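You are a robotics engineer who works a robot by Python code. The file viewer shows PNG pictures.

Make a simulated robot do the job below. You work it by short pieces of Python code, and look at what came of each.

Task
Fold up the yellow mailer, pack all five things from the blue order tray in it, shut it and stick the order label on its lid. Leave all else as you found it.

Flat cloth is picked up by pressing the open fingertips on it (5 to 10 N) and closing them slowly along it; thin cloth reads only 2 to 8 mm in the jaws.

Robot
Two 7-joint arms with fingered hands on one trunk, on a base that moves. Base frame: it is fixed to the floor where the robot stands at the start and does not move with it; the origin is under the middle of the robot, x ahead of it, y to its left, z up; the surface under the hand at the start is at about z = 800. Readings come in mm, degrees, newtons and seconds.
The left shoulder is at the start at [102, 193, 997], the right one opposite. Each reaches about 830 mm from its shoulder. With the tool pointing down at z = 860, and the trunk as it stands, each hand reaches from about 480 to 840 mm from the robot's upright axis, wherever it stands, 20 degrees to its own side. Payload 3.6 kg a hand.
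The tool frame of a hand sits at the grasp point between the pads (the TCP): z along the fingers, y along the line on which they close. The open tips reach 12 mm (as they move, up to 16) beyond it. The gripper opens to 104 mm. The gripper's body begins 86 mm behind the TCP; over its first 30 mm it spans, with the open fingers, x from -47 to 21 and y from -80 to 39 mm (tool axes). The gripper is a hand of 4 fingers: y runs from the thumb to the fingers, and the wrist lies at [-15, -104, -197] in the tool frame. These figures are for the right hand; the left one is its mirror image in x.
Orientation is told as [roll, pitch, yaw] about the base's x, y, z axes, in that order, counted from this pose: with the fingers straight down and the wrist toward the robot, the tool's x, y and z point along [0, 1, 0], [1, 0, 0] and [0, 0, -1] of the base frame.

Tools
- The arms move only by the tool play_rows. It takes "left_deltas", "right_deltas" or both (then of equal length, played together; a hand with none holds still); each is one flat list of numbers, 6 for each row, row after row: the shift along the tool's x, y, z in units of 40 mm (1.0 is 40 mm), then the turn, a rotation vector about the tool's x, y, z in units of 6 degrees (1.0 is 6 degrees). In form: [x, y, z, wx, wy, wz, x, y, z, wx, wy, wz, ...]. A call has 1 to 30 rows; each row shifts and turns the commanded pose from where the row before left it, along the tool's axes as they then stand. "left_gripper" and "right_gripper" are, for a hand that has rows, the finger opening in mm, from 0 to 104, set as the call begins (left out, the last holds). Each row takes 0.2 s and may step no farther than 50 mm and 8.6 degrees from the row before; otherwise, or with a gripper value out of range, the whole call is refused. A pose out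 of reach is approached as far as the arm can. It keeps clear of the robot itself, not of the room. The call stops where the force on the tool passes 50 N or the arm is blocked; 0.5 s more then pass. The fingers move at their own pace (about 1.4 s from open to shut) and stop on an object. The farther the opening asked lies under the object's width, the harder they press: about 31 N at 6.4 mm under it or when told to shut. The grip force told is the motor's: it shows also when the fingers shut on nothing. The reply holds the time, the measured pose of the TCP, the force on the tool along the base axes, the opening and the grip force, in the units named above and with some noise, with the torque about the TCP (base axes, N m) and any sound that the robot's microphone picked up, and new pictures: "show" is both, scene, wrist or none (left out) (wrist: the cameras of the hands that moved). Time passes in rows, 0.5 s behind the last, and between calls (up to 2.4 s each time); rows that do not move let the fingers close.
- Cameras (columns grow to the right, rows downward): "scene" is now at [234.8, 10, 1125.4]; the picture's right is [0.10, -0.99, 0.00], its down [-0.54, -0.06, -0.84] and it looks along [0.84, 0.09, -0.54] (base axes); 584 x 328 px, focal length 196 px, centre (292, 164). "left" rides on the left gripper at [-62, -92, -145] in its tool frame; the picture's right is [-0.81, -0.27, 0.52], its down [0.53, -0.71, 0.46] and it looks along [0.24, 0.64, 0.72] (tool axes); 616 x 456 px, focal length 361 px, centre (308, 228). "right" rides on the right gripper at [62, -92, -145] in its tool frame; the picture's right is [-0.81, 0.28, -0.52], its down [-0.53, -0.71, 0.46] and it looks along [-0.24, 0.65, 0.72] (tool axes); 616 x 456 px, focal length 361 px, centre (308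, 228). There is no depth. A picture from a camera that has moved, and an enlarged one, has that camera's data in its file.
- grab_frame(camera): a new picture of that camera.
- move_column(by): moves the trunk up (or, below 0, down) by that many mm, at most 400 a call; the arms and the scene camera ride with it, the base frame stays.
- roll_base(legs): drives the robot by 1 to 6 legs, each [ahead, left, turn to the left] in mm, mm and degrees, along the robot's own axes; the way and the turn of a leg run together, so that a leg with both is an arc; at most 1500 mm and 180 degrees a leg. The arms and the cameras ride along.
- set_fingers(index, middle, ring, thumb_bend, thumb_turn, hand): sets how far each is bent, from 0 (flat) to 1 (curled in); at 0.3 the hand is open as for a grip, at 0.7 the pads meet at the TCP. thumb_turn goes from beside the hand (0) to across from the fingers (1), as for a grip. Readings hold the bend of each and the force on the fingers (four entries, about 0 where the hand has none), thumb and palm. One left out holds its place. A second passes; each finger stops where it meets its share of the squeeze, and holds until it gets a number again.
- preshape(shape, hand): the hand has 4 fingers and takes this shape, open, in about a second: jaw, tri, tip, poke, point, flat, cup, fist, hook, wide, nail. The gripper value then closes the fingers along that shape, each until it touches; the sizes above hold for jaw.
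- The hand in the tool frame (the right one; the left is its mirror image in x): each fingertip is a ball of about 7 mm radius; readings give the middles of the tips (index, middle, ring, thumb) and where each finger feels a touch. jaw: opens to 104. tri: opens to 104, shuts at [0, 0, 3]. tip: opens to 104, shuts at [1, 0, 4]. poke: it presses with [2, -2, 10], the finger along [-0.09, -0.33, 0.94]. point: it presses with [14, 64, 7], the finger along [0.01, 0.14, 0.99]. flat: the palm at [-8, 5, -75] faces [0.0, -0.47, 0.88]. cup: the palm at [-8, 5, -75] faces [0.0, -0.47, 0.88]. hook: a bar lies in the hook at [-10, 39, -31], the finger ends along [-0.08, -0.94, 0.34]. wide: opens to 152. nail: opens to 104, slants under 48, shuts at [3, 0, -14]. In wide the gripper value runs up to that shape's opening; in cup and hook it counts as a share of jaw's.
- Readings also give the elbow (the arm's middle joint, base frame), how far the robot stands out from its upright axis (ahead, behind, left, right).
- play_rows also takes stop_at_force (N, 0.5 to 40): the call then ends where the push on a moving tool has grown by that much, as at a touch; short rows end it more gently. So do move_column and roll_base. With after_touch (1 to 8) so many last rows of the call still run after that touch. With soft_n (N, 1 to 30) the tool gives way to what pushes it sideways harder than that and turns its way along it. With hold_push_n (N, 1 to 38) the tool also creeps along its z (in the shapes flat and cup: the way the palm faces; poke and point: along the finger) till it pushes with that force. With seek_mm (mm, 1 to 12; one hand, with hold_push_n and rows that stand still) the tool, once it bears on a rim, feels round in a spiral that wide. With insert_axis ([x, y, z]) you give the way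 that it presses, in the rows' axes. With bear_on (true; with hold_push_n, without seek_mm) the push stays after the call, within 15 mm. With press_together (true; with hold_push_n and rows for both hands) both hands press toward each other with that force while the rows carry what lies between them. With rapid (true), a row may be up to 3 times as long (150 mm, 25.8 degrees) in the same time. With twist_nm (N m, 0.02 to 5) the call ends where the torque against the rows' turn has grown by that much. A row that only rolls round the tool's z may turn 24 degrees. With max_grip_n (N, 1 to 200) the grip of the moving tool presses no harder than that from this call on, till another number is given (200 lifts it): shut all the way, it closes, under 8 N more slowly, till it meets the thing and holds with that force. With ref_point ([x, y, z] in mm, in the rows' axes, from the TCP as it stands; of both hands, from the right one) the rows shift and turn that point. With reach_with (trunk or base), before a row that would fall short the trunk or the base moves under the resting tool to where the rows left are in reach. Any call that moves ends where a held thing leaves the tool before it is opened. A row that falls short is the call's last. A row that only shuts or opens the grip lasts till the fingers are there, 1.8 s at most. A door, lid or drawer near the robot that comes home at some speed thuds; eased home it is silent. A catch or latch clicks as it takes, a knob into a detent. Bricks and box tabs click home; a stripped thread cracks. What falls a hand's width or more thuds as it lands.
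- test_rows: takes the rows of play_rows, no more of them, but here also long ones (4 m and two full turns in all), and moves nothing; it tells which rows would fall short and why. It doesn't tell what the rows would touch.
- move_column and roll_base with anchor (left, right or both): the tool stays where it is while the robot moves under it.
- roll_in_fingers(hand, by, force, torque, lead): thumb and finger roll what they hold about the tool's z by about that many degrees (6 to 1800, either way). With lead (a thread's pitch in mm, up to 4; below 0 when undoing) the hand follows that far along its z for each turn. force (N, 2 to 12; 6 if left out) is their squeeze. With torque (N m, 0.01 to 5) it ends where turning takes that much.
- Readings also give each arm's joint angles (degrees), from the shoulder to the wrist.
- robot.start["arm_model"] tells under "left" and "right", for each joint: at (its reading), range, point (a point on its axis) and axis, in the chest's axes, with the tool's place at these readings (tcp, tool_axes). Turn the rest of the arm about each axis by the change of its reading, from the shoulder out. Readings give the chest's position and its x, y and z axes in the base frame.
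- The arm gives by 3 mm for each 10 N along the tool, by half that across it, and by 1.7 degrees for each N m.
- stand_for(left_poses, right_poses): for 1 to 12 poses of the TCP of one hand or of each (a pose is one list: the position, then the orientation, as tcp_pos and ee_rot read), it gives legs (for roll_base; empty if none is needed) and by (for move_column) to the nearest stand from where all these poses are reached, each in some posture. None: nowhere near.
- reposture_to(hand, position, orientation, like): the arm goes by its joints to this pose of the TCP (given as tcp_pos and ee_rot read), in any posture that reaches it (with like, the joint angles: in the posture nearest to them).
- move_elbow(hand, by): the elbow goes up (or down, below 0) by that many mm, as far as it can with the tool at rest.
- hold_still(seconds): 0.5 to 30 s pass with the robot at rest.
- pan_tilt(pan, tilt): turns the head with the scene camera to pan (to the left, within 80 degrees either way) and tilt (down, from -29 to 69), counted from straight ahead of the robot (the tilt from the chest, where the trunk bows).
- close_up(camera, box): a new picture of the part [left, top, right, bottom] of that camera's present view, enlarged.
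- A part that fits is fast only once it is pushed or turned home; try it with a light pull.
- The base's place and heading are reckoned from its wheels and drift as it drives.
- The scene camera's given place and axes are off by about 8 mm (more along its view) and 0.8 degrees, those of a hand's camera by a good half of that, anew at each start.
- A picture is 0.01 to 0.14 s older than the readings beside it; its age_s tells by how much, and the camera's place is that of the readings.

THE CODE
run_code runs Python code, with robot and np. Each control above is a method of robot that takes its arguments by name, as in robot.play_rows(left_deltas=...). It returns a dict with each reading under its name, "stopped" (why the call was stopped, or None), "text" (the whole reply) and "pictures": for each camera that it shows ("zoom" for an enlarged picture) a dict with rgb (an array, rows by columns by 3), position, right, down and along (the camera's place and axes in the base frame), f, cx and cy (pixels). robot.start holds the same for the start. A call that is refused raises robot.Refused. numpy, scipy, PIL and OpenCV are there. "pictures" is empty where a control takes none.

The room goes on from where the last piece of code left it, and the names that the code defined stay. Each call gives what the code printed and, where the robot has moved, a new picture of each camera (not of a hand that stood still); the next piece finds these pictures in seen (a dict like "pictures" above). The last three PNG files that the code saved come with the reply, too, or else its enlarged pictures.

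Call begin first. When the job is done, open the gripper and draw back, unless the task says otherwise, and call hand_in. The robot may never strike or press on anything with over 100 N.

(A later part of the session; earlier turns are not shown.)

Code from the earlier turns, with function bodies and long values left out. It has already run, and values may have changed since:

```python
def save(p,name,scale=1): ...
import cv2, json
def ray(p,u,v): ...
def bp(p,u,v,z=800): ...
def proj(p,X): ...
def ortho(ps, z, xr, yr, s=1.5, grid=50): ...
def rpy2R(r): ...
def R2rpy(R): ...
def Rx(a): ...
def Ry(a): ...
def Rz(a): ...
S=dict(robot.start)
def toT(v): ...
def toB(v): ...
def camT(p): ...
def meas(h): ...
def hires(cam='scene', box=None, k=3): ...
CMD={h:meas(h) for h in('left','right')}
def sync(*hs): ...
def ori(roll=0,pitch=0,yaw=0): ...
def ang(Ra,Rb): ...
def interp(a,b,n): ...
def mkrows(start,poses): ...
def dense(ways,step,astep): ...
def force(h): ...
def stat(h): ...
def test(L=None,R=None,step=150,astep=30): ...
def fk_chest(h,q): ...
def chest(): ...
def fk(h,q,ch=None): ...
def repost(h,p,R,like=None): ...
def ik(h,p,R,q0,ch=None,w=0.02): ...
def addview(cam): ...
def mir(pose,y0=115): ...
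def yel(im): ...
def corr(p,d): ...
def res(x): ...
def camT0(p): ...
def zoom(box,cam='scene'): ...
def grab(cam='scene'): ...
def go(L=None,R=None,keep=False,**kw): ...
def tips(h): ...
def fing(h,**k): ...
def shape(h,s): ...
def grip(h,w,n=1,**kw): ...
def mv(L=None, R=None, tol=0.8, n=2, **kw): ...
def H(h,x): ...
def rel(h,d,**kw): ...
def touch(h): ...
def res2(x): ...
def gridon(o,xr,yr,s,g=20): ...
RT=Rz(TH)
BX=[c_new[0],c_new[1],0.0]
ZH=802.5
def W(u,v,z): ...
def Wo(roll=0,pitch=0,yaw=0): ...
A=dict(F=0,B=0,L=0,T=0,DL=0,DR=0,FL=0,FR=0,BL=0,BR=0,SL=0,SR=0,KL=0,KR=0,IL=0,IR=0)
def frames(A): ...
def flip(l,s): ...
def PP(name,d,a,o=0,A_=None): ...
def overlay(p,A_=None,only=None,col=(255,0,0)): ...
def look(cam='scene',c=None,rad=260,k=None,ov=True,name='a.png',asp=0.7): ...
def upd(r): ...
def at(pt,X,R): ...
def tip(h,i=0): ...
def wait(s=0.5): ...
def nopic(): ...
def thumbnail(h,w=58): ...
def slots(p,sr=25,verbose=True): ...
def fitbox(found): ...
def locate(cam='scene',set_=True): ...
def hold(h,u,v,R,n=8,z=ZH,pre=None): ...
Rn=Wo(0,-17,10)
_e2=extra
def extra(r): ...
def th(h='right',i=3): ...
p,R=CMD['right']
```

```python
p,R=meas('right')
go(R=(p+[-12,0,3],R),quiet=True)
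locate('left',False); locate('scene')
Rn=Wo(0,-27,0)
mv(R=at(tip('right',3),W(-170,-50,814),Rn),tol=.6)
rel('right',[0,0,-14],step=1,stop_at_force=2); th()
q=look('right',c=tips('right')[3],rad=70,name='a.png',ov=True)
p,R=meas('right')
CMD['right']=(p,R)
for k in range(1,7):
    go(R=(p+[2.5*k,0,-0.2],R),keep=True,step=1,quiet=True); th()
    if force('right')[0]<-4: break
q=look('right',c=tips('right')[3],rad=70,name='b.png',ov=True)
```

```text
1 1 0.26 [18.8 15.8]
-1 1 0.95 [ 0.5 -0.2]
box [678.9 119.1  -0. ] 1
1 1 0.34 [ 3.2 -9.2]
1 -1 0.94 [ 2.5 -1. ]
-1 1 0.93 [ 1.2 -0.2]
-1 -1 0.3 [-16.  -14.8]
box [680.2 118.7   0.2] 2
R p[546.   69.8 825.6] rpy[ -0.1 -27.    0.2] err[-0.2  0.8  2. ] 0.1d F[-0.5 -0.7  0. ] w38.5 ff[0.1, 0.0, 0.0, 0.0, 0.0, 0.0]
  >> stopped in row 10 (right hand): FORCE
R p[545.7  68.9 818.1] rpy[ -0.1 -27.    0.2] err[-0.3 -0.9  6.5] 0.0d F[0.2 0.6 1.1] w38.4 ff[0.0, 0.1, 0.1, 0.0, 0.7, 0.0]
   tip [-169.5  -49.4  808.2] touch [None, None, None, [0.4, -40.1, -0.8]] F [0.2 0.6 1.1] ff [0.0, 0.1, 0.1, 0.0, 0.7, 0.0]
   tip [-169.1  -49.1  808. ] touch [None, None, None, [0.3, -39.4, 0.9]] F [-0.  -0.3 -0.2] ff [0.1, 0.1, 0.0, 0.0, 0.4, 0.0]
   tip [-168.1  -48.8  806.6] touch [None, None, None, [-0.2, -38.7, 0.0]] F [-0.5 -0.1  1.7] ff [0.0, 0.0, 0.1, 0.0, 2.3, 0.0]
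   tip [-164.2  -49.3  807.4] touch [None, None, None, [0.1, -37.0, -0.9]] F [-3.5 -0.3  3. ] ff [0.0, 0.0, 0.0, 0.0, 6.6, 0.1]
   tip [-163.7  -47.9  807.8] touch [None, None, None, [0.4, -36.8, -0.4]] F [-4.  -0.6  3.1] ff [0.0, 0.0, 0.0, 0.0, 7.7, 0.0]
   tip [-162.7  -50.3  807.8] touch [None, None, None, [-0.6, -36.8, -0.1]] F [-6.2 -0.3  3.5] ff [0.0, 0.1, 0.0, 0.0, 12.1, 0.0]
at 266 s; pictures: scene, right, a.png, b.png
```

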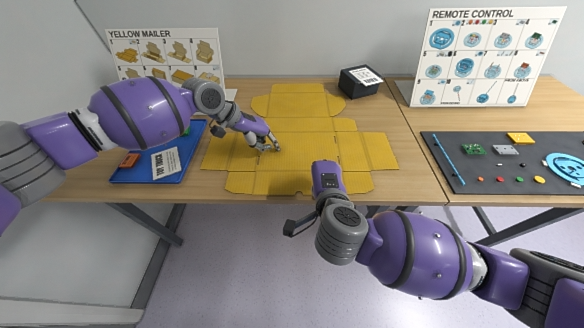

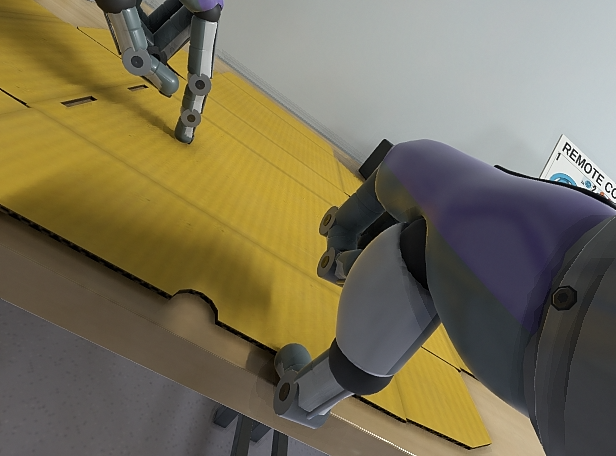

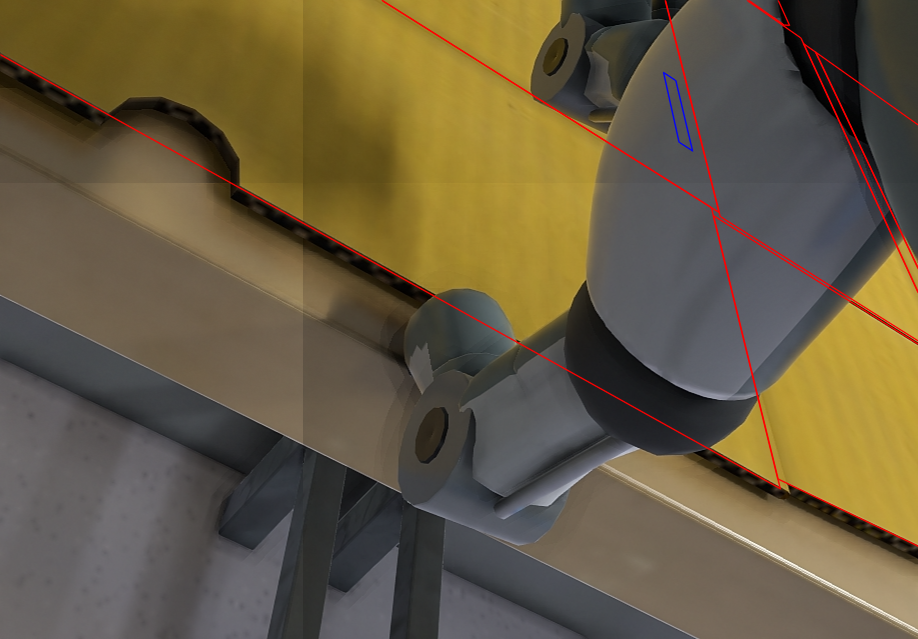

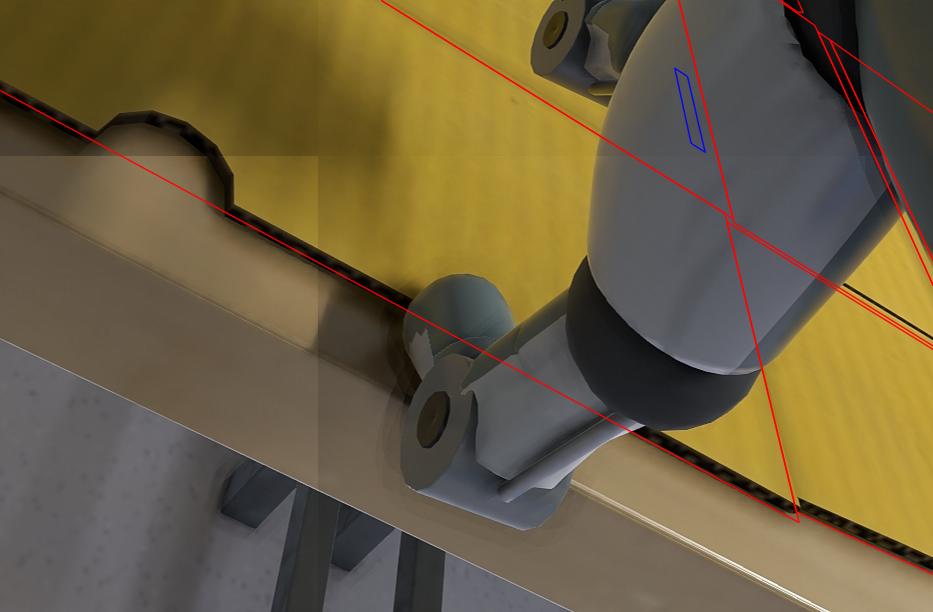

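```python
p0,R=CMD['right']
def arcd(t,r=78): return np.array([r*(1-np.cos(np.radians(t))),0,r*np.sin(np.radians(t))])
prev=0
for t in(4,8,14,20,28,36):
    go(R=[(p0+arcd(x),R) for x in np.arange(prev+2,t+.1,2)],keep=True,quiet=True); prev=t; print(t,end=''); th()
    if S['right_finger forces'][4]<0.3: break
A['F']=t
q=look('right',c=tips('right')[3],rad=110,name='b.png',ov=True)
```

```text
4   tip [-161.3  -49.8  810.9] touch [None, None, None, [-1.2, -36.1, 0.2]] F [-2.4 -2.  -0.2] ff [0.0, 0.0, 0.1, 0.0, 8.1, 0.0]
8   tip [-160.9  -50.8  814.6] touch [None, None, None, [-1.5, -36.2, 1.1]] F [-3.3 -0.2 -1.8] ff [0.0, 0.0, 0.0, 0.0, 6.9, 0.0]
14   tip [-160.2  -50.7  821.8] touch [None, None, None, [-2.7, -36.7, 1.7]] F [-3.1 -0.9 -3.4] ff [0.0, 0.1, 0.0, 0.1, 6.0, 0.0]
20   tip [-156.8  -52.3  829. ] touch [None, None, None, [-2.6, -36.8, 2.0]] F [-2.3 -1.1 -3.1] ff [0.0, 0.0, 0.0, 0.0, 5.8, 0.0]
28   tip [-152.9  -51.5  838.8] touch [None, None, None, [-4.4, -36.5, 2.8]] F [-4.8 -2.2 -2.8] ff [0.0, 0.0, 0.0, 0.0, 6.1, 0.1]
36   tip [-147.4  -51.7  847.3] touch [None, None, None, [-4.3, -38.1, 1.7]] F [-3.8 -2.2 -2.4] ff [0.1, 0.0, 0.0, 0.2, 6.2, 0.1]
at 272 s; pictures: scene, right, left, b.png
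```

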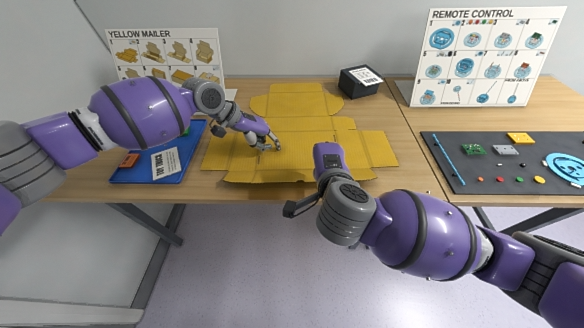

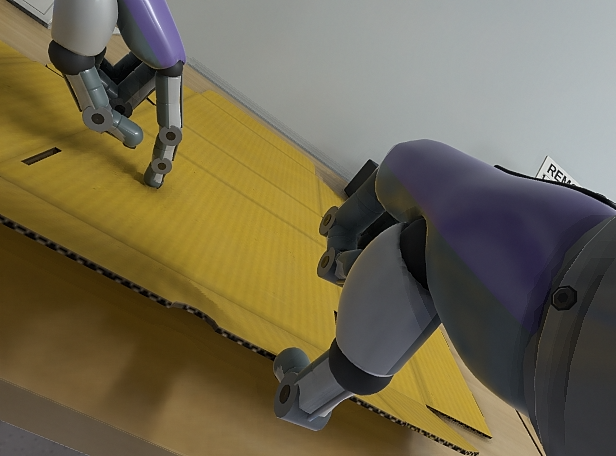

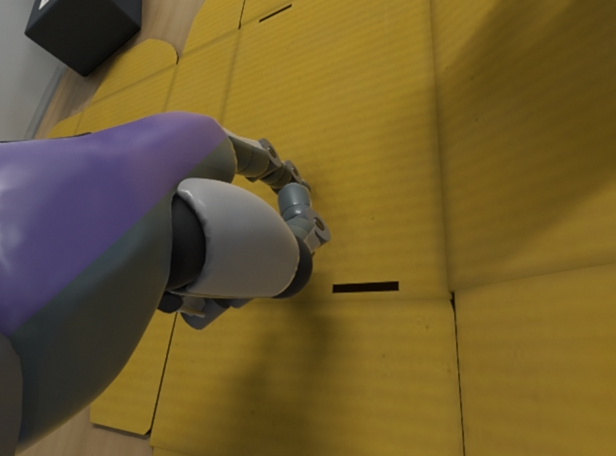

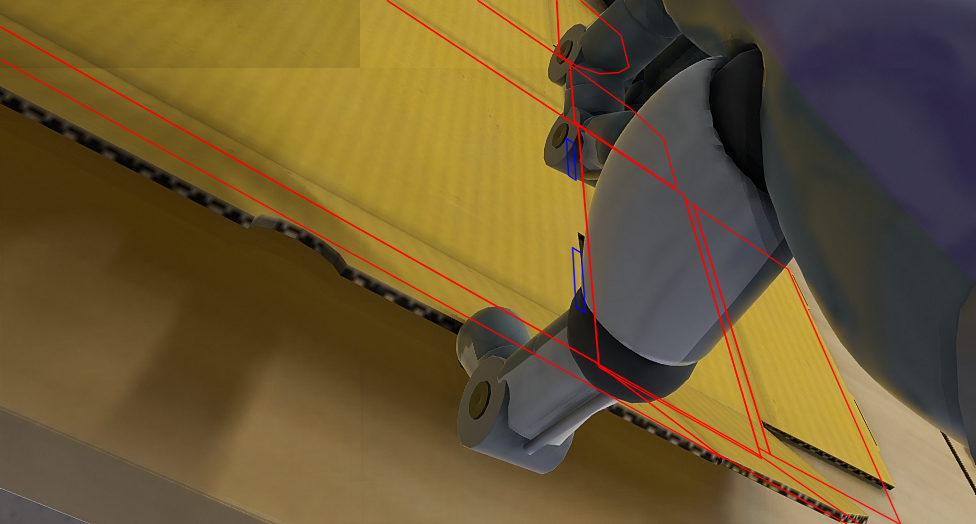

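```python
wait(1); print(S['left_mean force'],S['right_mean force'],S['left_finger forces'],tips('left')[0]); 
A['F']=30
q=look(rad=330,name='a.png')
q=look('left',c=W(-40,60,800),rad=250,name='b.png')
```

```text
[3.87, -0.95, 7.98] [-4.51, -1.08, -2.37] [8.0, 0.1, 0.0, 0.1, 0.0, 0.0] [678.1 181.5 809.7]
at 273 s; pictures: scene, a.png, b.png
```

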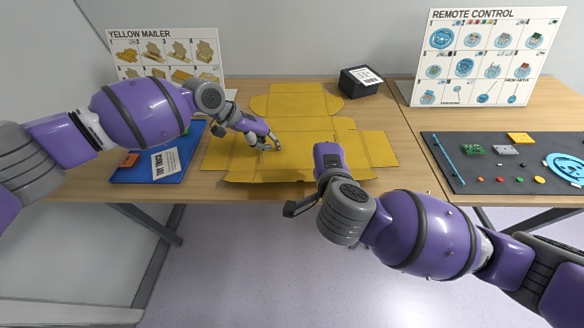

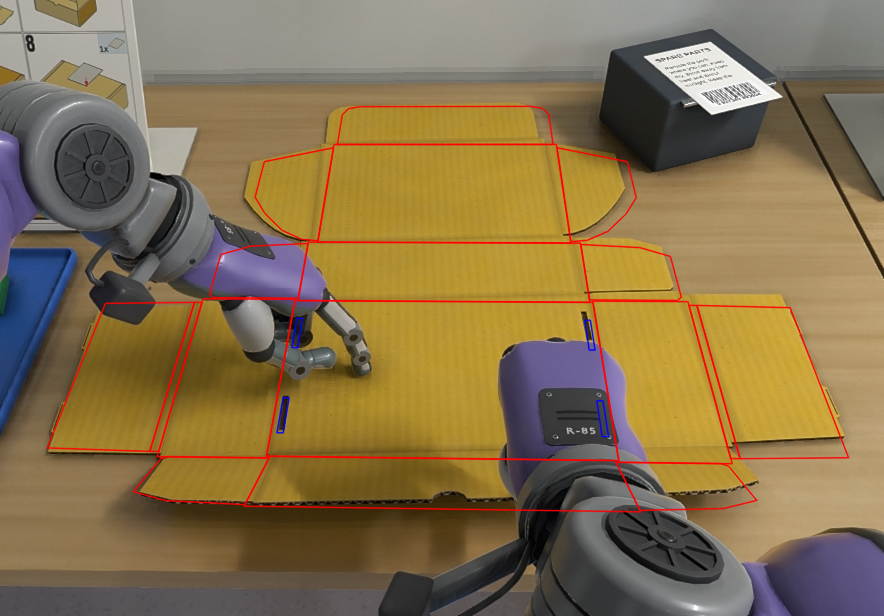

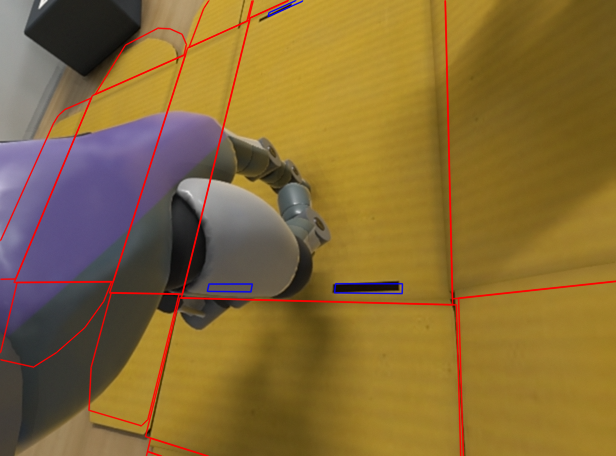

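```python
prev=36
for t in(30,24,18,12):
    go(R=[(p0+arcd(x)+[-1,0,0],R) for x in np.arange(prev-2,t-.1,-2)],keep=True,quiet=True); prev=t; print(t,end=''); th()
    if S['right_finger forces'][4]<0.3: break
rel('right',[-25,0,0],step=4)
locate()
A['F']=12
q=look('right',c=tips('right')[3]+[20,30,0],rad=130,name='b.png',ov=True)
q=look(rad=330,name='a.png')
```

```text
30   tip [-150.3  -48.8  843.4] touch [None, None, None, [-4.1, -36.0, 2.9]] F [-0.8 -0.9 -2.7] ff [0.0, 0.0, 0.0, 0.0, 3.6, 0.0]
24   tip [-153.7  -50.8  837.9] touch [None, None, None, [-2.4, -35.4, 1.1]] F [-1.1  0.7 -1.6] ff [0.0, 0.0, 0.0, 0.1, 3.2, 0.0]
18   tip [-156.5  -50.3  831.1] touch [None, None, None, [-0.4, -35.3, 0.8]] F [-1.9 -1.8 -0.2] ff [0.0, 0.0, 0.0, 0.1, 3.1, 0.1]
12   tip [-158.1  -48.8  822.7] touch [None, None, None, [-1.2, -34.1, -0.3]] F [-1.5  0.4  0.7] ff [0.0, 0.0, 0.0, 0.0, 1.3, 0.0]
R p[532.8  68.6 833.2] rpy[ -0.2 -26.9   0.4] err[-0.2 -1.6  0.4] 0.0d F[ 0.2 -0.3 -0.6] w38.9 ff[0.0, 0.0, 0.0, 0.1, 0.1, 0.0]
1 1 0.34 [ 3. -8.]
1 -1 0.91 [7.5 2. ]
-1 1 0.91 [1.5 1.2]
-1 -1 0.87 [ 8.5 -0.5]
box [685.  120.    1.7] 3
at 279 s; pictures: scene, right, left, b.png, a.png
```

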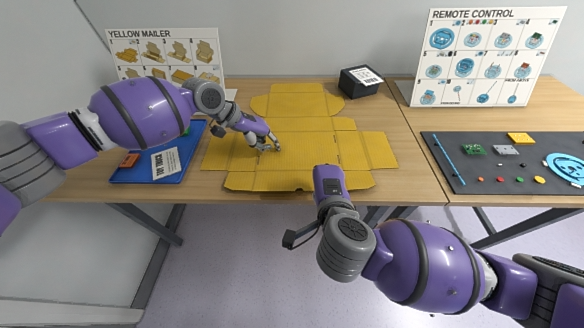

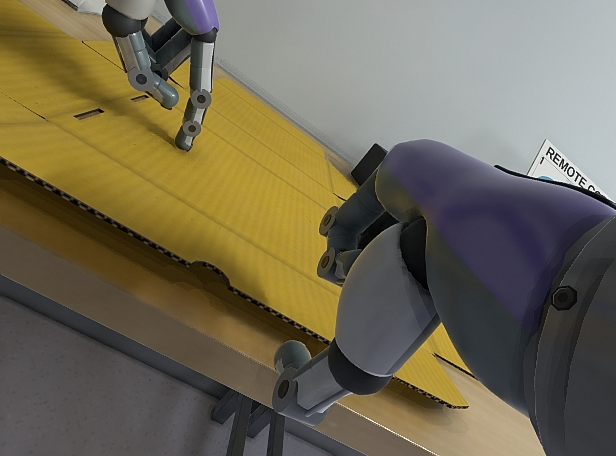

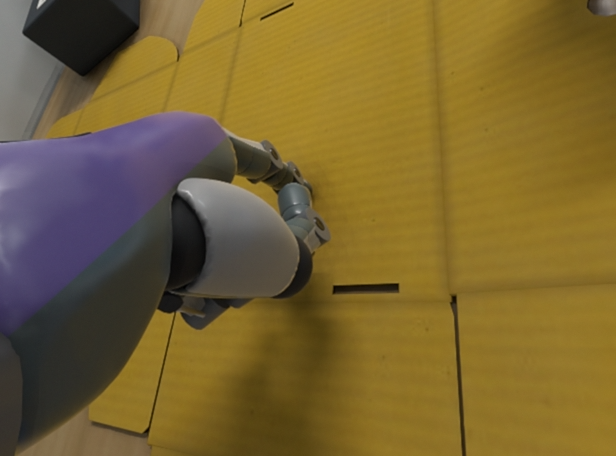

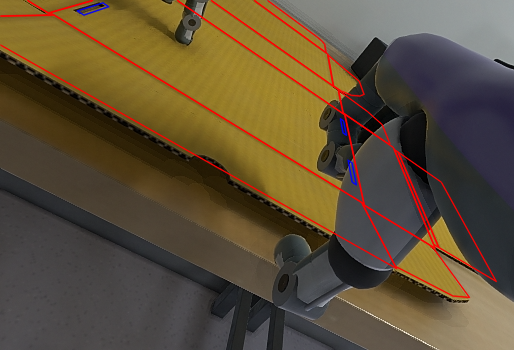

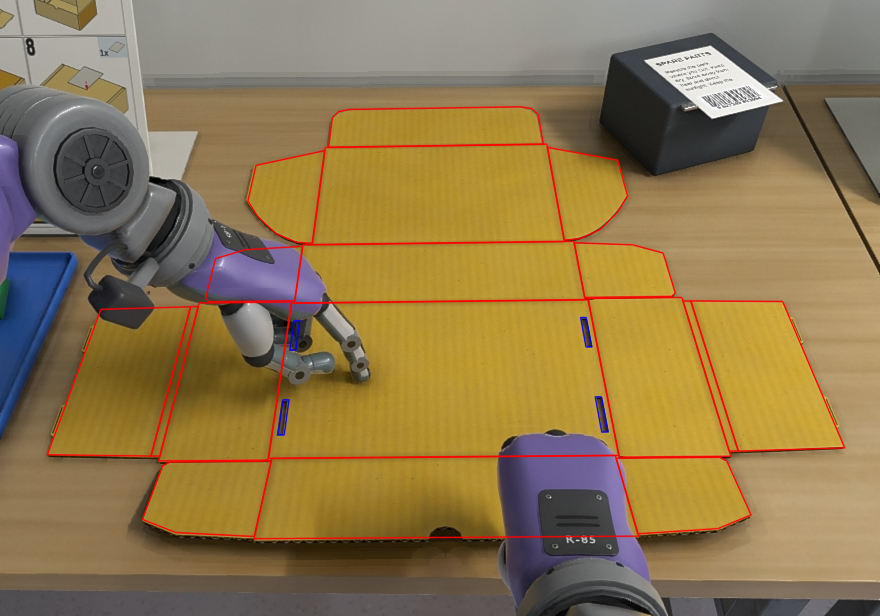

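```python
rel('left',[0,0,14],quiet=True)
hold('left',-12,40,Wo(0,8,-60),n=14)
locate()
def A_(**k): return {**A,**k}
def pushpose(h,i,name,t,d,a,R,o=-10.5,pt=None): return at(tip(h,i) if pt is None else pt,PP(name,d,a,o,A_(**{name:t})),R)
Rn=Wo(0,-22,5)
mv(R=at(tip('right',3),W(-180,-24,809.5),Rn),n=1)
go(R=at(tip('right',3),W(-152,-24,809.5),Rn),step=4); th()
pt=tip('right',3)
def fpose(t): return pushpose('right',3,'F',t,68,24,Wo(0,-22+max(0,t-20)*0.17,5),pt=pt)
print(PP('F',68,24,-10.5,A_(F=15)))
sync()
for t0,t1 in((16,30),(30,50),(50,70)):
    go(R=[fpose(t) for t in np.arange(t0,t1+.1,3.5 if t0==16 else 4)],keep=True,quiet=True); print(t1,end=''); th(); print('    L',force('left'))
A['F']=70
q=look(rad=330,name='a.png')
```

```text
!! short ['left']
L p[652.7 219.2 832.1] rpy[  0.1   7.8 -58.2] err[-0.4  0.  -1.3] 0.2d F[ 0.4  0.1 -0.3] w95.7 ff[0.0, 0.1, 0.1, 0.0, 0.0, 0.0]
  >> stopped in row 10 (left hand): FORCE
L p[653.3 217.9 815.9] rpy[ -0.1   6.2 -58.2] err[ 1.4  0.  -1.6] 1.6d F[-2.1  4.  11.4] w95.7 ff[12.9, 0.1, 0.0, 0.0, 0.1, 0.0]
[674.  158.5 809.6]
1 1 0.22 [-22.   4.]
1 -1 0.91 [-0.5 -0.5]
-1 1 0.86 [0. 1.]
-1 -1 0.87 [ 0.  -0.8]
box [684.9 119.9   1.6] 3
R p[541.7  96.1 816.1] rpy[ -0.1 -21.8   6.4] err[-0.2  0.5 -0.4] 0.3d F[ 0.6 -0.4  0.3] w38.1 ff[0.1, 0.1, 0.1, 0.0, 0.0, 0.1]
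R p[571.6  95.  816.5] rpy[ -0.1 -21.9   6.5] err[ 1.7 -1.4  0. ] 0.2d F[-0.4 -0.4 -1.1] w39.2 ff[0.0, 0.1, 0.0, 0.0, 0.9, 0.1]
   tip [-150.3  -25.4  809.6] touch [None, None, None, [-0.9, -38.6, -18.0]] F [-0.4 -0.4 -1.1] ff [0.0, 0.1, 0.0, 0.0, 0.9, 0.1]
[535.3  91.8 810. ]
30   tip [-147.7  -24.8  826.3] touch [None, None, None, [-0.1, -34.2, -10.7]] F [-0.9 -0.3 -3.7] ff [0.0, 0.0, 0.0, 0.0, 3.4, 0.1]
    L [-2.5  1.8 14.3]
50   tip [-135.8  -24.4  844.2] touch [None, None, None, [-1.2, -33.3, -10.0]] F [-0.8 -1.6 -6.3] ff [0.0, 0.0, 0.0, 0.1, 4.7, 0.0]
    L [-2.5  0.1 13.6]
70   tip [-119.1  -24.7  860. ] touch [None, None, None, [-0.9, -33.1, -7.7]] F [-2.9 -0.3 -3.9] ff [0.0, 0.0, 0.1, 0.1, 4.1, 0.1]
    L [-0.3  0.9 14.3]
at 293 s; pictures: scene, right, left, a.png
```

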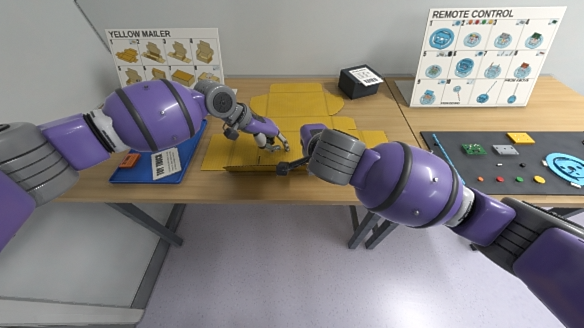

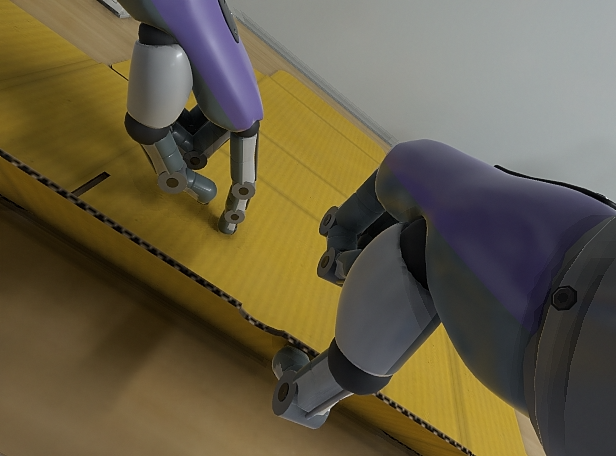

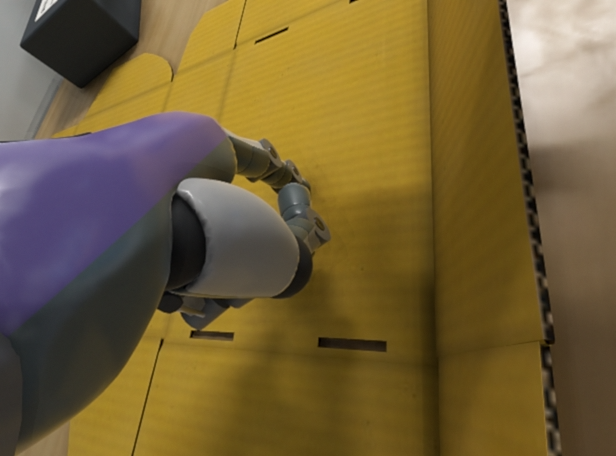

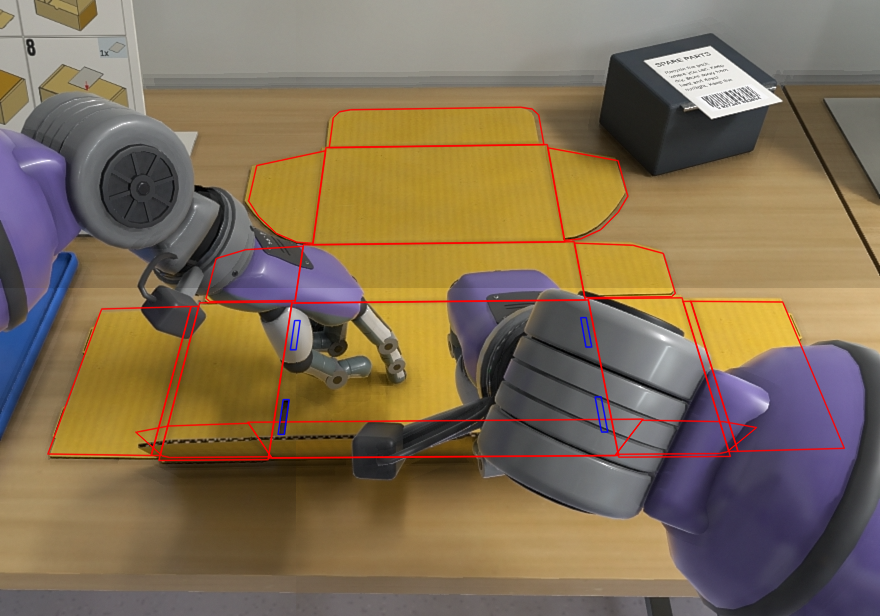

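```python
def thumb_angle(h='right',i=3,o=8):
    x=Rz(-BX[2])@(tips(h)[i]-[BX[0],BX[1],0]); a,b=-82-x[0],x[2]-ZH
    return np.degrees(np.arctan2(b,a)+np.arcsin(o/np.hypot(a,b)))
for t0,t1 in((74,94),(98,114)):
    go(R=[fpose(t) for t in np.arange(t0,t1+.1,4)],keep=True,quiet=True); print(t1,round(thumb_angle()),end=''); th(); print('    L',force('left'))
q=look('left',c=W(-60,40,830),rad=200,name='b.png',ov=False)
for t in(108,102,96,90,84,78):
    go(R=[fpose(t+3),fpose(t)],keep=True,quiet=True); print(t,round(thumb_angle()),end=''); th()
    if S['right_finger forces'][4]<0.25: break
A['F']=thumb_angle()
q=look(rad=330,name='a.png')
```

```text
94 90   tip [-90.2 -24.6 871.1] touch [None, None, None, [-0.1, -32.9, -6.1]] F [-4.2 -0.6 -1.4] ff [0.1, 0.0, 0.0, 0.1, 3.4, 0.0]
    L [ 0.9 -0.1 11.8]
114 109   tip [-67.4 -23.1 868.6] touch [None, None, None, [0.0, -32.8, -3.6]] F [-2.7 -0.4  0.3] ff [0.1, 0.1, 0.0, 0.0, 3.5, 0.0]
    L [ 1.1  0.  15.1]
108 104   tip [-72.5 -23.  872.3] touch [None, None, None, [-0.5, -32.6, -5.1]] F [-1.8  0.1  0.6] ff [0.0, 0.0, 0.0, 0.0, 2.2, 0.1]
102 99   tip [-79.7 -23.  871.1] touch [None, None, None, [-0.1, -31.6, -4.9]] F [-1.6 -0.5  0. ] ff [0.0, 0.1, 0.0, 0.0, 1.8, 0.1]
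96 91   tip [-88.7 -23.8 868.8] touch [None, None, None, [-0.6, -31.0, -5.7]] F [-1.7  0.2 -1.2] ff [0.0, 0.1, 0.1, 0.0, 1.4, 0.1]
90 86   tip [-95.  -23.5 869.3] touch [None, None, None, [0.5, -29.4, -7.4]] F [-0.8  0.   1. ] ff [0.0, 0.1, 0.0, 0.1, 1.0, 0.0]
84 81   tip [-100.5  -22.8  869.9] touch [None, None, None, [0.1, -29.7, -7.3]] F [-0.3 -0.4  0.2] ff [0.0, 0.0, 0.1, 0.1, 0.5, 0.0]
78 75   tip [-106.7  -24.4  864.6] touch [None, None, None, [-0.7, -29.5, -7.9]] F [-0.6 -1.1  0.9] ff [0.0, 0.1, 0.0, 0.0, 0.2, 0.0]
at 301 s; pictures: scene, right, b.png, a.png
```

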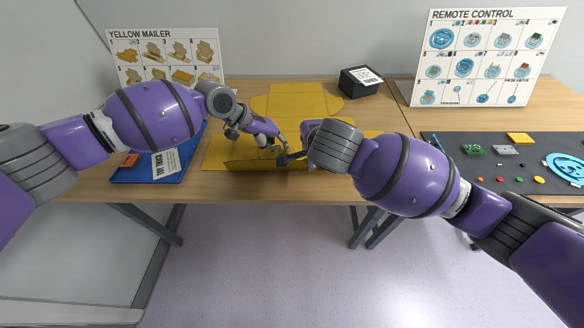

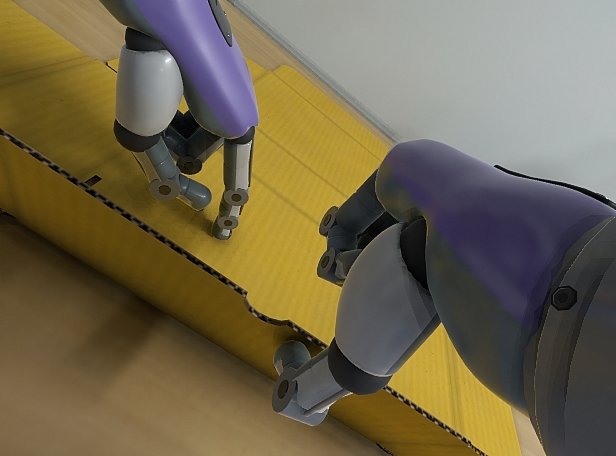

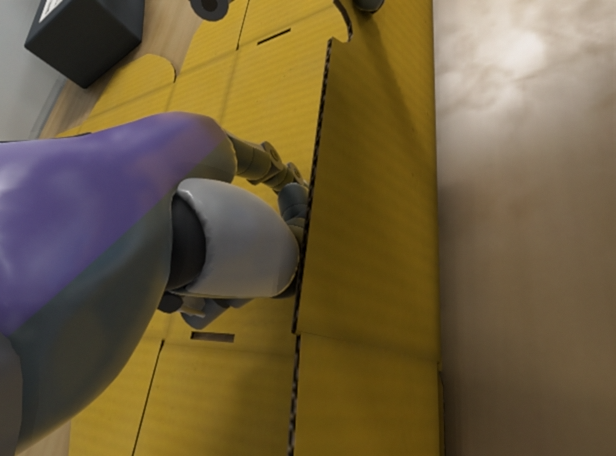

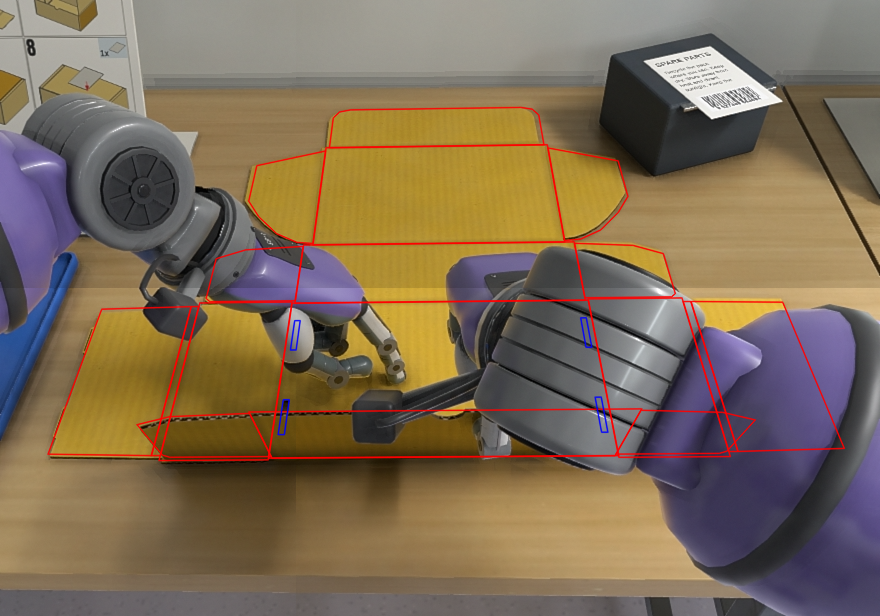

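```python
go(R=fpose(66),quiet=True)
rel('left',[0,0,14],quiet=True)
hold('left',42,45,Wo(0,8,-60),n=12)
sync('right')
def fpose(t): return pushpose('right',3,'F',t,68,24,Wo(0,min(0,-22+max(0,t-20)*0.19),5),pt=pt,o=-8)
for t0,t1 in((72,112),(116,128),(131,134)):
    go(R=[fpose(t) for t in np.arange(t0,t1+.1,4 if t1<130 else 3)],keep=True,quiet=True); print(t1,round(thumb_angle()),end=''); th(); print('    L',force('left'))
wait(3); th()
q=look('left',c=W(-60,40,830),rad=200,name='b.png',ov=False)
go(R=[fpose(t) for t in(128,122,116,110,104)],keep=True,quiet=True)
for t in(98,94,90,86,82,78):
    go(R=[fpose(t)],keep=True,quiet=True); print(t,round(thumb_angle()),end=''); th()
    if S['right_finger forces'][4]<0.15: break
A['F']=90
q=look(rad=330,name='a.png')
```

```text
!! short ['left']
L p[708.3 218.5 832.4] rpy[  0.1   8.3 -58.6] err[-0.  -0.2 -1.3] 0.4d F[ 0.4 -0.6 -0.4] w95.9 ff[0.0, 0.0, 0.0, 0.0, 0.0, 0.0]
  >> stopped in row 9 (left hand): FORCE
L p[707.4 217.4 815.7] rpy[  0.    6.6 -58.5] err[ 0.5 -0.4 -2.1] 1.3d F[-2.1  2.4  9.4] w95.9 ff[9.9, 0.1, 0.0, 0.0, 0.0, 0.0]
[728.4 157.4 809.7]
112 110   tip [-65.9 -22.9 869.1] touch [None, None, None, [0.8, -31.7, -5.0]] F [-2.8  0.2  1.4] ff [0.0, 0.0, 0.0, 0.0, 2.9, 0.1]
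    L [ 0.4  0.8 11.3]
128 124   tip [-50.2 -22.7 863.6] touch [None, None, None, [-2.2, -35.8, 1.8]] F [-2.6 -0.6  1.9] ff [0.1, 0.1, 0.0, 0.0, 3.4, 0.0]
    L [ 1.8  1.1 10.8]
134 131   tip [-43.5 -24.2 858.8] touch [None, None, None, [-2.6, -37.3, 1.7]] F [-4.5 -0.5  2.4] ff [0.0, 0.0, 0.1, 0.0, 4.7, 0.0]
    L [ 1.   0.7 11.6]
   tip [-43.  -24.1 858.4] touch [None, None, None, [-4.7, -36.5, 1.8]] F [-3.3 -0.5  1.5] ff [0.0, 0.1, 0.0, 0.0, 3.8, 0.1]
98 98   tip [-80.6 -25.8 871.7] touch None F [-0.9 -0.6  0.2] ff [0.0, 0.0, 0.0, 0.0, 0.0, 0.0]
at 317 s; pictures: scene, right, left, b.png, a.png
```

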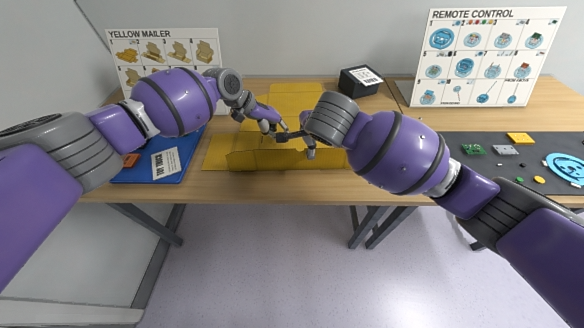

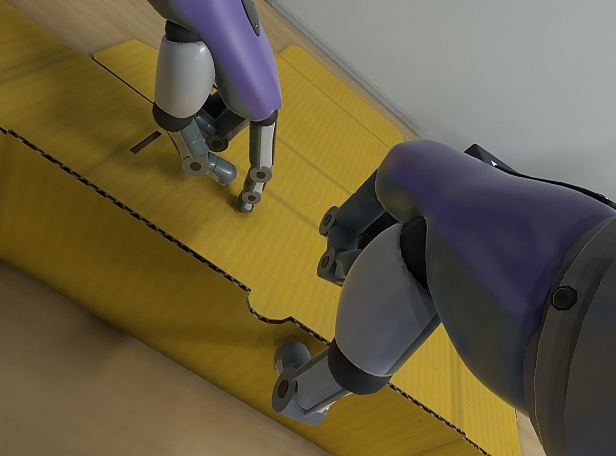

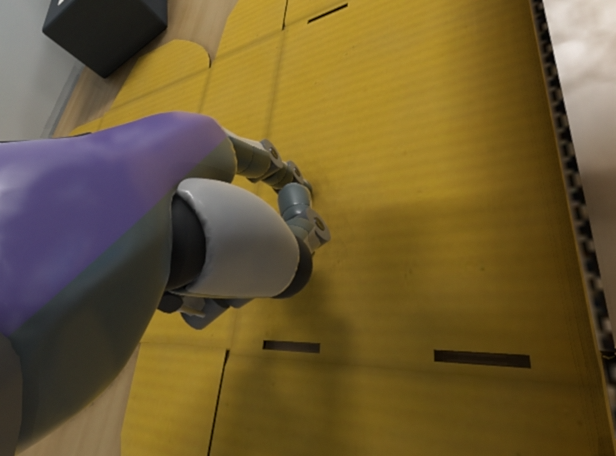

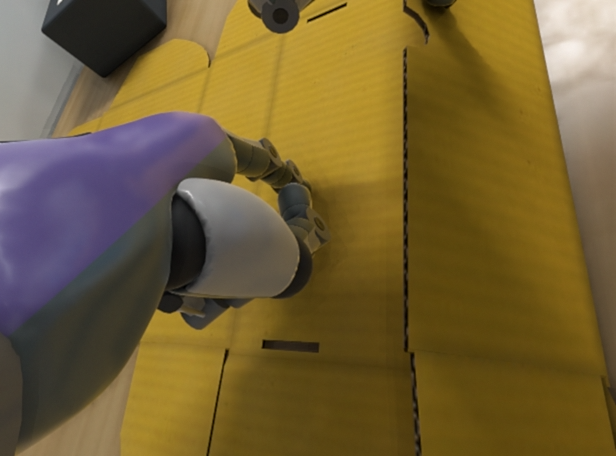

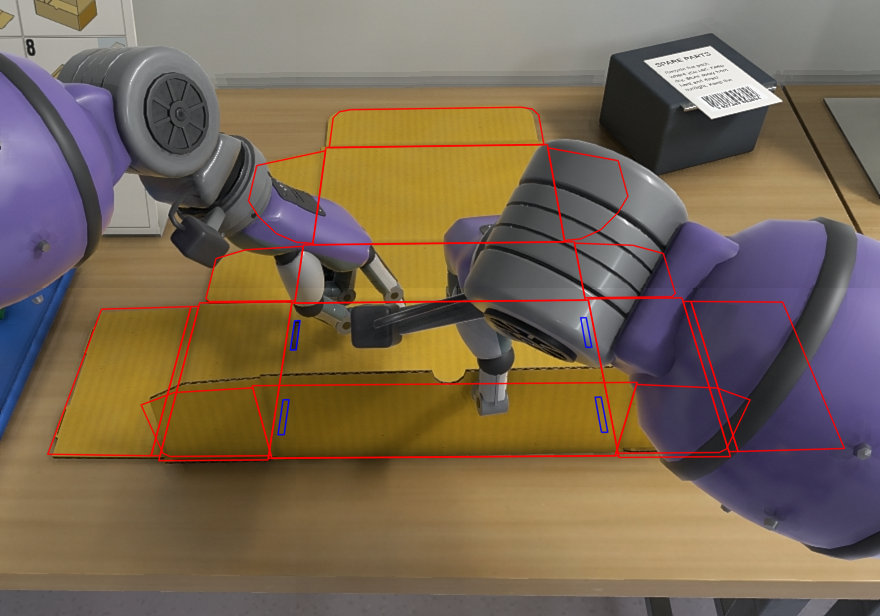

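```python
rel('left',[0,0,100],quiet=True); mv(L=([660,360,980],ori(0,0,-40)),n=0)
p,R=meas('right')
go(R=[(p+[-8,0,0],R),(p+[-8,0,40],R)],quiet=True)
Rn=Wo(0,0,0)
mv(R=[at(pt,W(-20,-22,910),Rn),at(pt,W(-20,-22,858),Rn)],n=1)
for k in range(4):
    rel('right',[-20,0,0],step=4,quiet=True); th()
p,R=meas('right')
go(R=[(p+[15,0,0],R),(p+[15,0,90],R)],quiet=True)
mv(R=([600,-150,1000],ori(0,0,20)),n=0)
BX[0]-=50
q=look('scene',c=W(0,0,800),rad=200,ov=False); f=slots(q,sr=35); BX[:]=fitbox(f); print(BX)
A['F']=95
q=look(rad=330,name='a.png')
```

```text
!! short ['left']
  !! short ['left']
L p[657.1 365.3 980.3] rpy[  0.2   0.  -39.8] err[-2.9  5.3  0.3] 0.3d F[-0.   0.5 -0.7] w96.0 ff[0.0, 0.1, 0.0, 0.0, 0.0, 0.1]
  !! short ['right']
R p[703.2  97.9 850.9] rpy[-0.2  0.   1.5] err[ 1.2 -1.   0.1] 0.2d F[-0.4  0.3 -0.2] w38.8 ff[0.0, 0.0, 0.0, 0.0, 0.0, 0.0]
   tip [-40.5 -23.7 858.4] touch None F [-0.3 -0.7  0.3] ff [0.1, 0.0, 0.0, 0.0, 0.0, 0.0]
   tip [-58.8 -24.  857.7] touch [None, None, None, [-3.4, -62.9, -20.8]] F [-0.1 -0.6 -0.6] ff [0.0, 0.1, 0.0, 0.0, 0.4, 0.0]
   tip [-79.8 -25.  857.8] touch [None, None, None, [-2.5, -63.1, -19.9]] F [ 1.  -0.3 -0.7] ff [0.1, 0.1, 0.0, 0.0, 0.5, 0.0]
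   tip [-100.   -23.5  856.2] touch None F [0.3 0.8 0.1] ff [0.0, 0.0, 0.0, 0.0, 0.3, 0.1]
R p[ 602.5 -151.7  999.7] rpy[-0.2 -0.1 19.9] err[ 2.5 -1.7 -0.3] 0.2d F[-0.9 -0.7 -0.4] w38.4 ff[0.0, 0.1, 0.0, 0.0, 0.0, 0.0]
1 1 0.91 [10.5 -2.5]
1 -1 0.92 [10.5 -4.2]
-1 1 0.19 [-32.    2.8]
-1 -1 0.15 [32.  -7.2]
[np.float64(645.4396108125277), np.float64(116.54813423069785), np.float64(1.5588604310658398)]
at 332 s; pictures: scene, right, left, a.png
```

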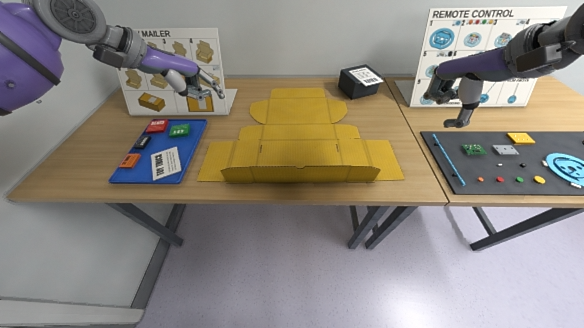

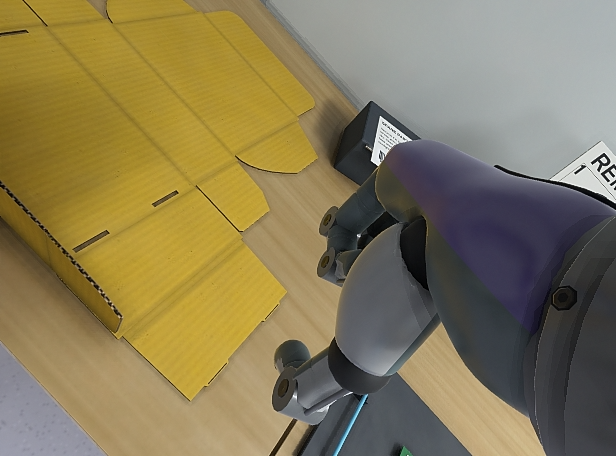

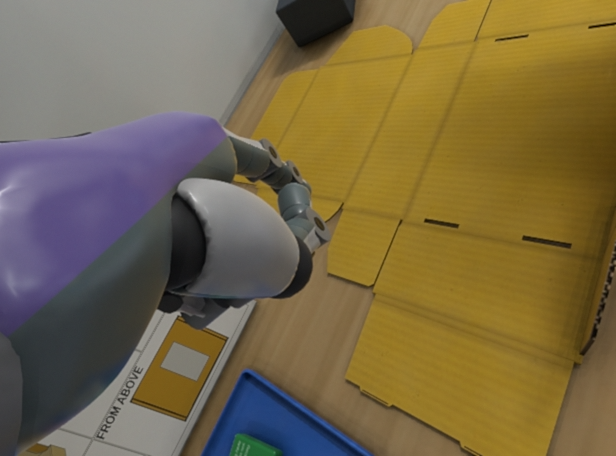

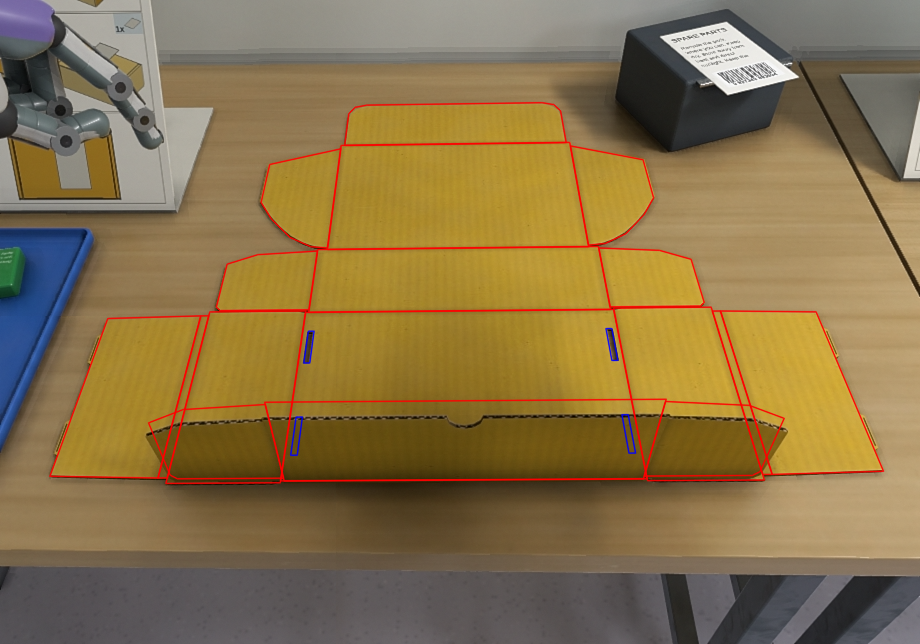

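```python
def sample(p,X):
    uv=proj(p,X).astype(np.float32)-.5; g=p['rgb'].astype(np.float32).sum(-1)
    ok=(uv[:,0]>0)&(uv[:,1]>0)&(uv[:,0]<g.shape[1]-1)&(uv[:,1]<g.shape[0]-1)
    return cv2.remap(g,uv[None,:,0],uv[None,:,1],cv2.INTER_LINEAR)[0][ok]
def est(p,name,lo,hi,seg=None,set_=True,panel=None):
    panel=panel or name
    if seg is None: seg={'F':((78,-110),(78,110))}.get(panel)
    sc=[]; ts=np.arange(lo,hi,0.5)
    for t in ts:
        O,e,a,n=frames(A_(**{name:t}))[panel]; s=np.linspace(0,1,60)[:,None]
        uv=np.array(seg[0])*(1-s)+np.array(seg[1])*s
        X=O+uv[:,:1]*e+uv[:,1:]*a-1.4*n; v=sample(p,X); sc.append(np.mean(v) if len(v)>20 else 999)
    sc=np.array(sc); from scipy.ndimage import median_filter
    d=sc-median_filter(sc,15,mode='nearest'); t=ts[d.argmin()]; print(name,t,'contrast',round(d.min()))
    if set_: A[name]=t
    return t
est(q,'F',60,110)
def stand(L=None,R=None):
    a={}
    for h,w in(('left',L),('right',R)):
        if w: a[h+'_poses']=[[float(x) for x in list(toB(p))+list(R2rpy(RT@R_))] for p,R_ in w]
    r=robot.stand_for(**a); print(r['text']); return r
ptI=np.array([2.6,22.2,-14.9])
Ls=[at([-13.7,61.4,-0.2],W(40,45,810),Wo(0,8,-45))]
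Rs=[at(ptI,PP('T',82,-20,6,A_(B=t)),Wo(0,-2-t*0.5,10)) for t in(0,20,40,60)]
stand(Ls,Rs)
c,C=chest(); print(c)
for dx,dy,dz in((200,0,0),(250,0,0),(250,50,0),(200,50,-80),(280,50,0)):
    ch=(c+[dx,dy,dz],C)
    print(dx,dy,dz,[ (np.round(x[0]),round(x[1],1)) for x in [ik('left',*Ls[0],[116,58,-80,111,62,-75,54],ch)]+[ik('right',*w,[116,58,-80,111,62,-75,54],ch) for w in Rs[::3]]])
```

```text
F 86.5 contrast -80
legs: [[225.0, 75.0, 0.0], [0.0, 0.0, 15.0]]
by: -100.0
[ 136.8  111.8 1172.9]
200 0 0 [(array([ 96.,  57., -96., 135.,  43., -59.,  44.]), np.float64(0.0)), (array([100.,  -8., -80.,  11.,  64., -35.,  15.]), np.float64(5.5)), (array([111.,  35., -80., 119.,  21., -76.,  76.]), np.float64(0.0))]
250 0 0 [(array([  96.,   59., -101.,  142.,   37.,  -61.,   50.]), np.float64(6.0)), (array([ 99.,  10., -89.,  52.,  48., -46.,  46.]), np.float64(0.0)), (array([111.,  36., -81., 130.,  20., -85.,  80.]), np.float64(0.0))]
250 50 0 [(array([ 92.,  48., -98., 142.,  33., -71.,  57.]), np.float64(0.0)), (array([ 99.,  18., -88.,  58.,  50., -44.,  44.]), np.float64(0.0)), (array([109.,  47., -78., 133.,  22., -79.,  77.]), np.float64(0.0))]
200 50 -80 [(array([106.,  48., -89., 139.,  55., -71.,  51.]), np.float64(0.0)), (array([106.,  11., -83.,  42.,  62., -48.,  26.]), np.float64(0.0)), (array([120.,  43., -75., 120.,  36., -74.,  69.]), np.float64(0.0))]
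280 50 0 [(array([  98.,   45., -106.,  142.,   35.,  -69.,   62.]), np.float64(15.8)), (array([ 98.,  23., -89.,  70.,  44., -48.,  51.]), np.float64(0.0)), (array([109.,  47., -79., 140.,  22., -84.,  79.]), np.float64(0.0))]
at 332 s; pictures: scene
```

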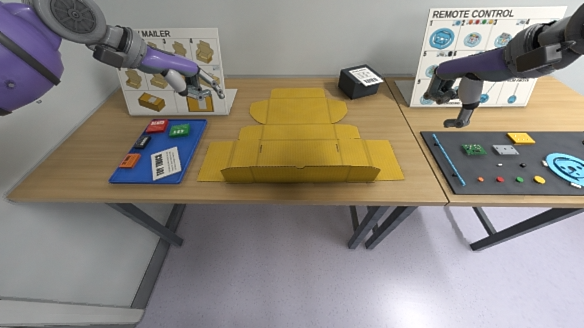

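```python
mv(L=([690,260,930],ori(0,8,-45)),R=([720,-20,950],ori(0,0,10)),n=0)
r=upd(robot.move_column(by=-60,anchor='both')); print(extra(r))
r=upd(robot.roll_base(legs=[[200,60,0],[0,0,12]],anchor='both')); print(extra(r),S['robot x, y, heading']); sync()
print(stat('left'),S['left_joint angles']);print(stat('right'),S['right_joint angles'], chest()[0])
upd(robot.pan_tilt(pan=-15,tilt=52))
q=look('scene',c=W(0,0,800),rad=200,ov=False); f=slots(q,sr=25); BX[:]=fitbox(f); print(BX)
q=look(rad=330,name='a.png',c=W(150,0,800))
```

```text
!! short ['left']
L p[692.8 256.8 928. ] rpy[ -0.2   8.  -45. ] err[ 2.8 -3.2 -2. ] 0.2d F[-1.2  0.3  0.4] w96.0 ff[0.1, 0.0, 0.0, 0.0, 0.0, 0.0]
R p[717.1 -19.  951.4] rpy[-0.   0.2 10.2] err[-2.9  1.   1.4] 0.3d F[ 0.3  0.3 -0.1] w38.4 ff[0.1, 0.0, 0.1, 0.1, 0.1, 0.1]

cut short: leg 2 [298.0, 110.6, -2.1]
L p[692.1 259.1 931.1] rpy[ -0.3   8.3 -44.6] err[0. 0. 0.] 0.0d F[-0.2 -0.6  0. ] w96.0 ff[0.0, 0.0, 0.0, 0.0, 0.0, 0.0] [116.4, 37.3, -76.2, 122.5, 77.3, -76.0, 30.5]
R p[719.8 -18.3 950.6] rpy[-0.1 -0.1 10.6] err[0. 0. 0.] 0.0d F[-0.3  0.8  0.1] w38.4 ff[0.0, 0.0, 0.0, 0.0, 0.1, 0.1] [59.8, 81.8, -13.0, 143.7, 66.8, -83.4, 54.9] [ 334.2  182.5 1115.8]
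1 1 0.88 [-0.2  0.8]
1 -1 0.91 [-0.5 -1. ]
-1 1 0.8 [3.5 0.8]
-1 -1 0.76 [ 3.8 -1. ]
[np.float64(647.0646108125277), np.float64(116.42313423069788), np.float64(1.5572176174000947)]
at 343 s; pictures: scene, right, left, a.png
```

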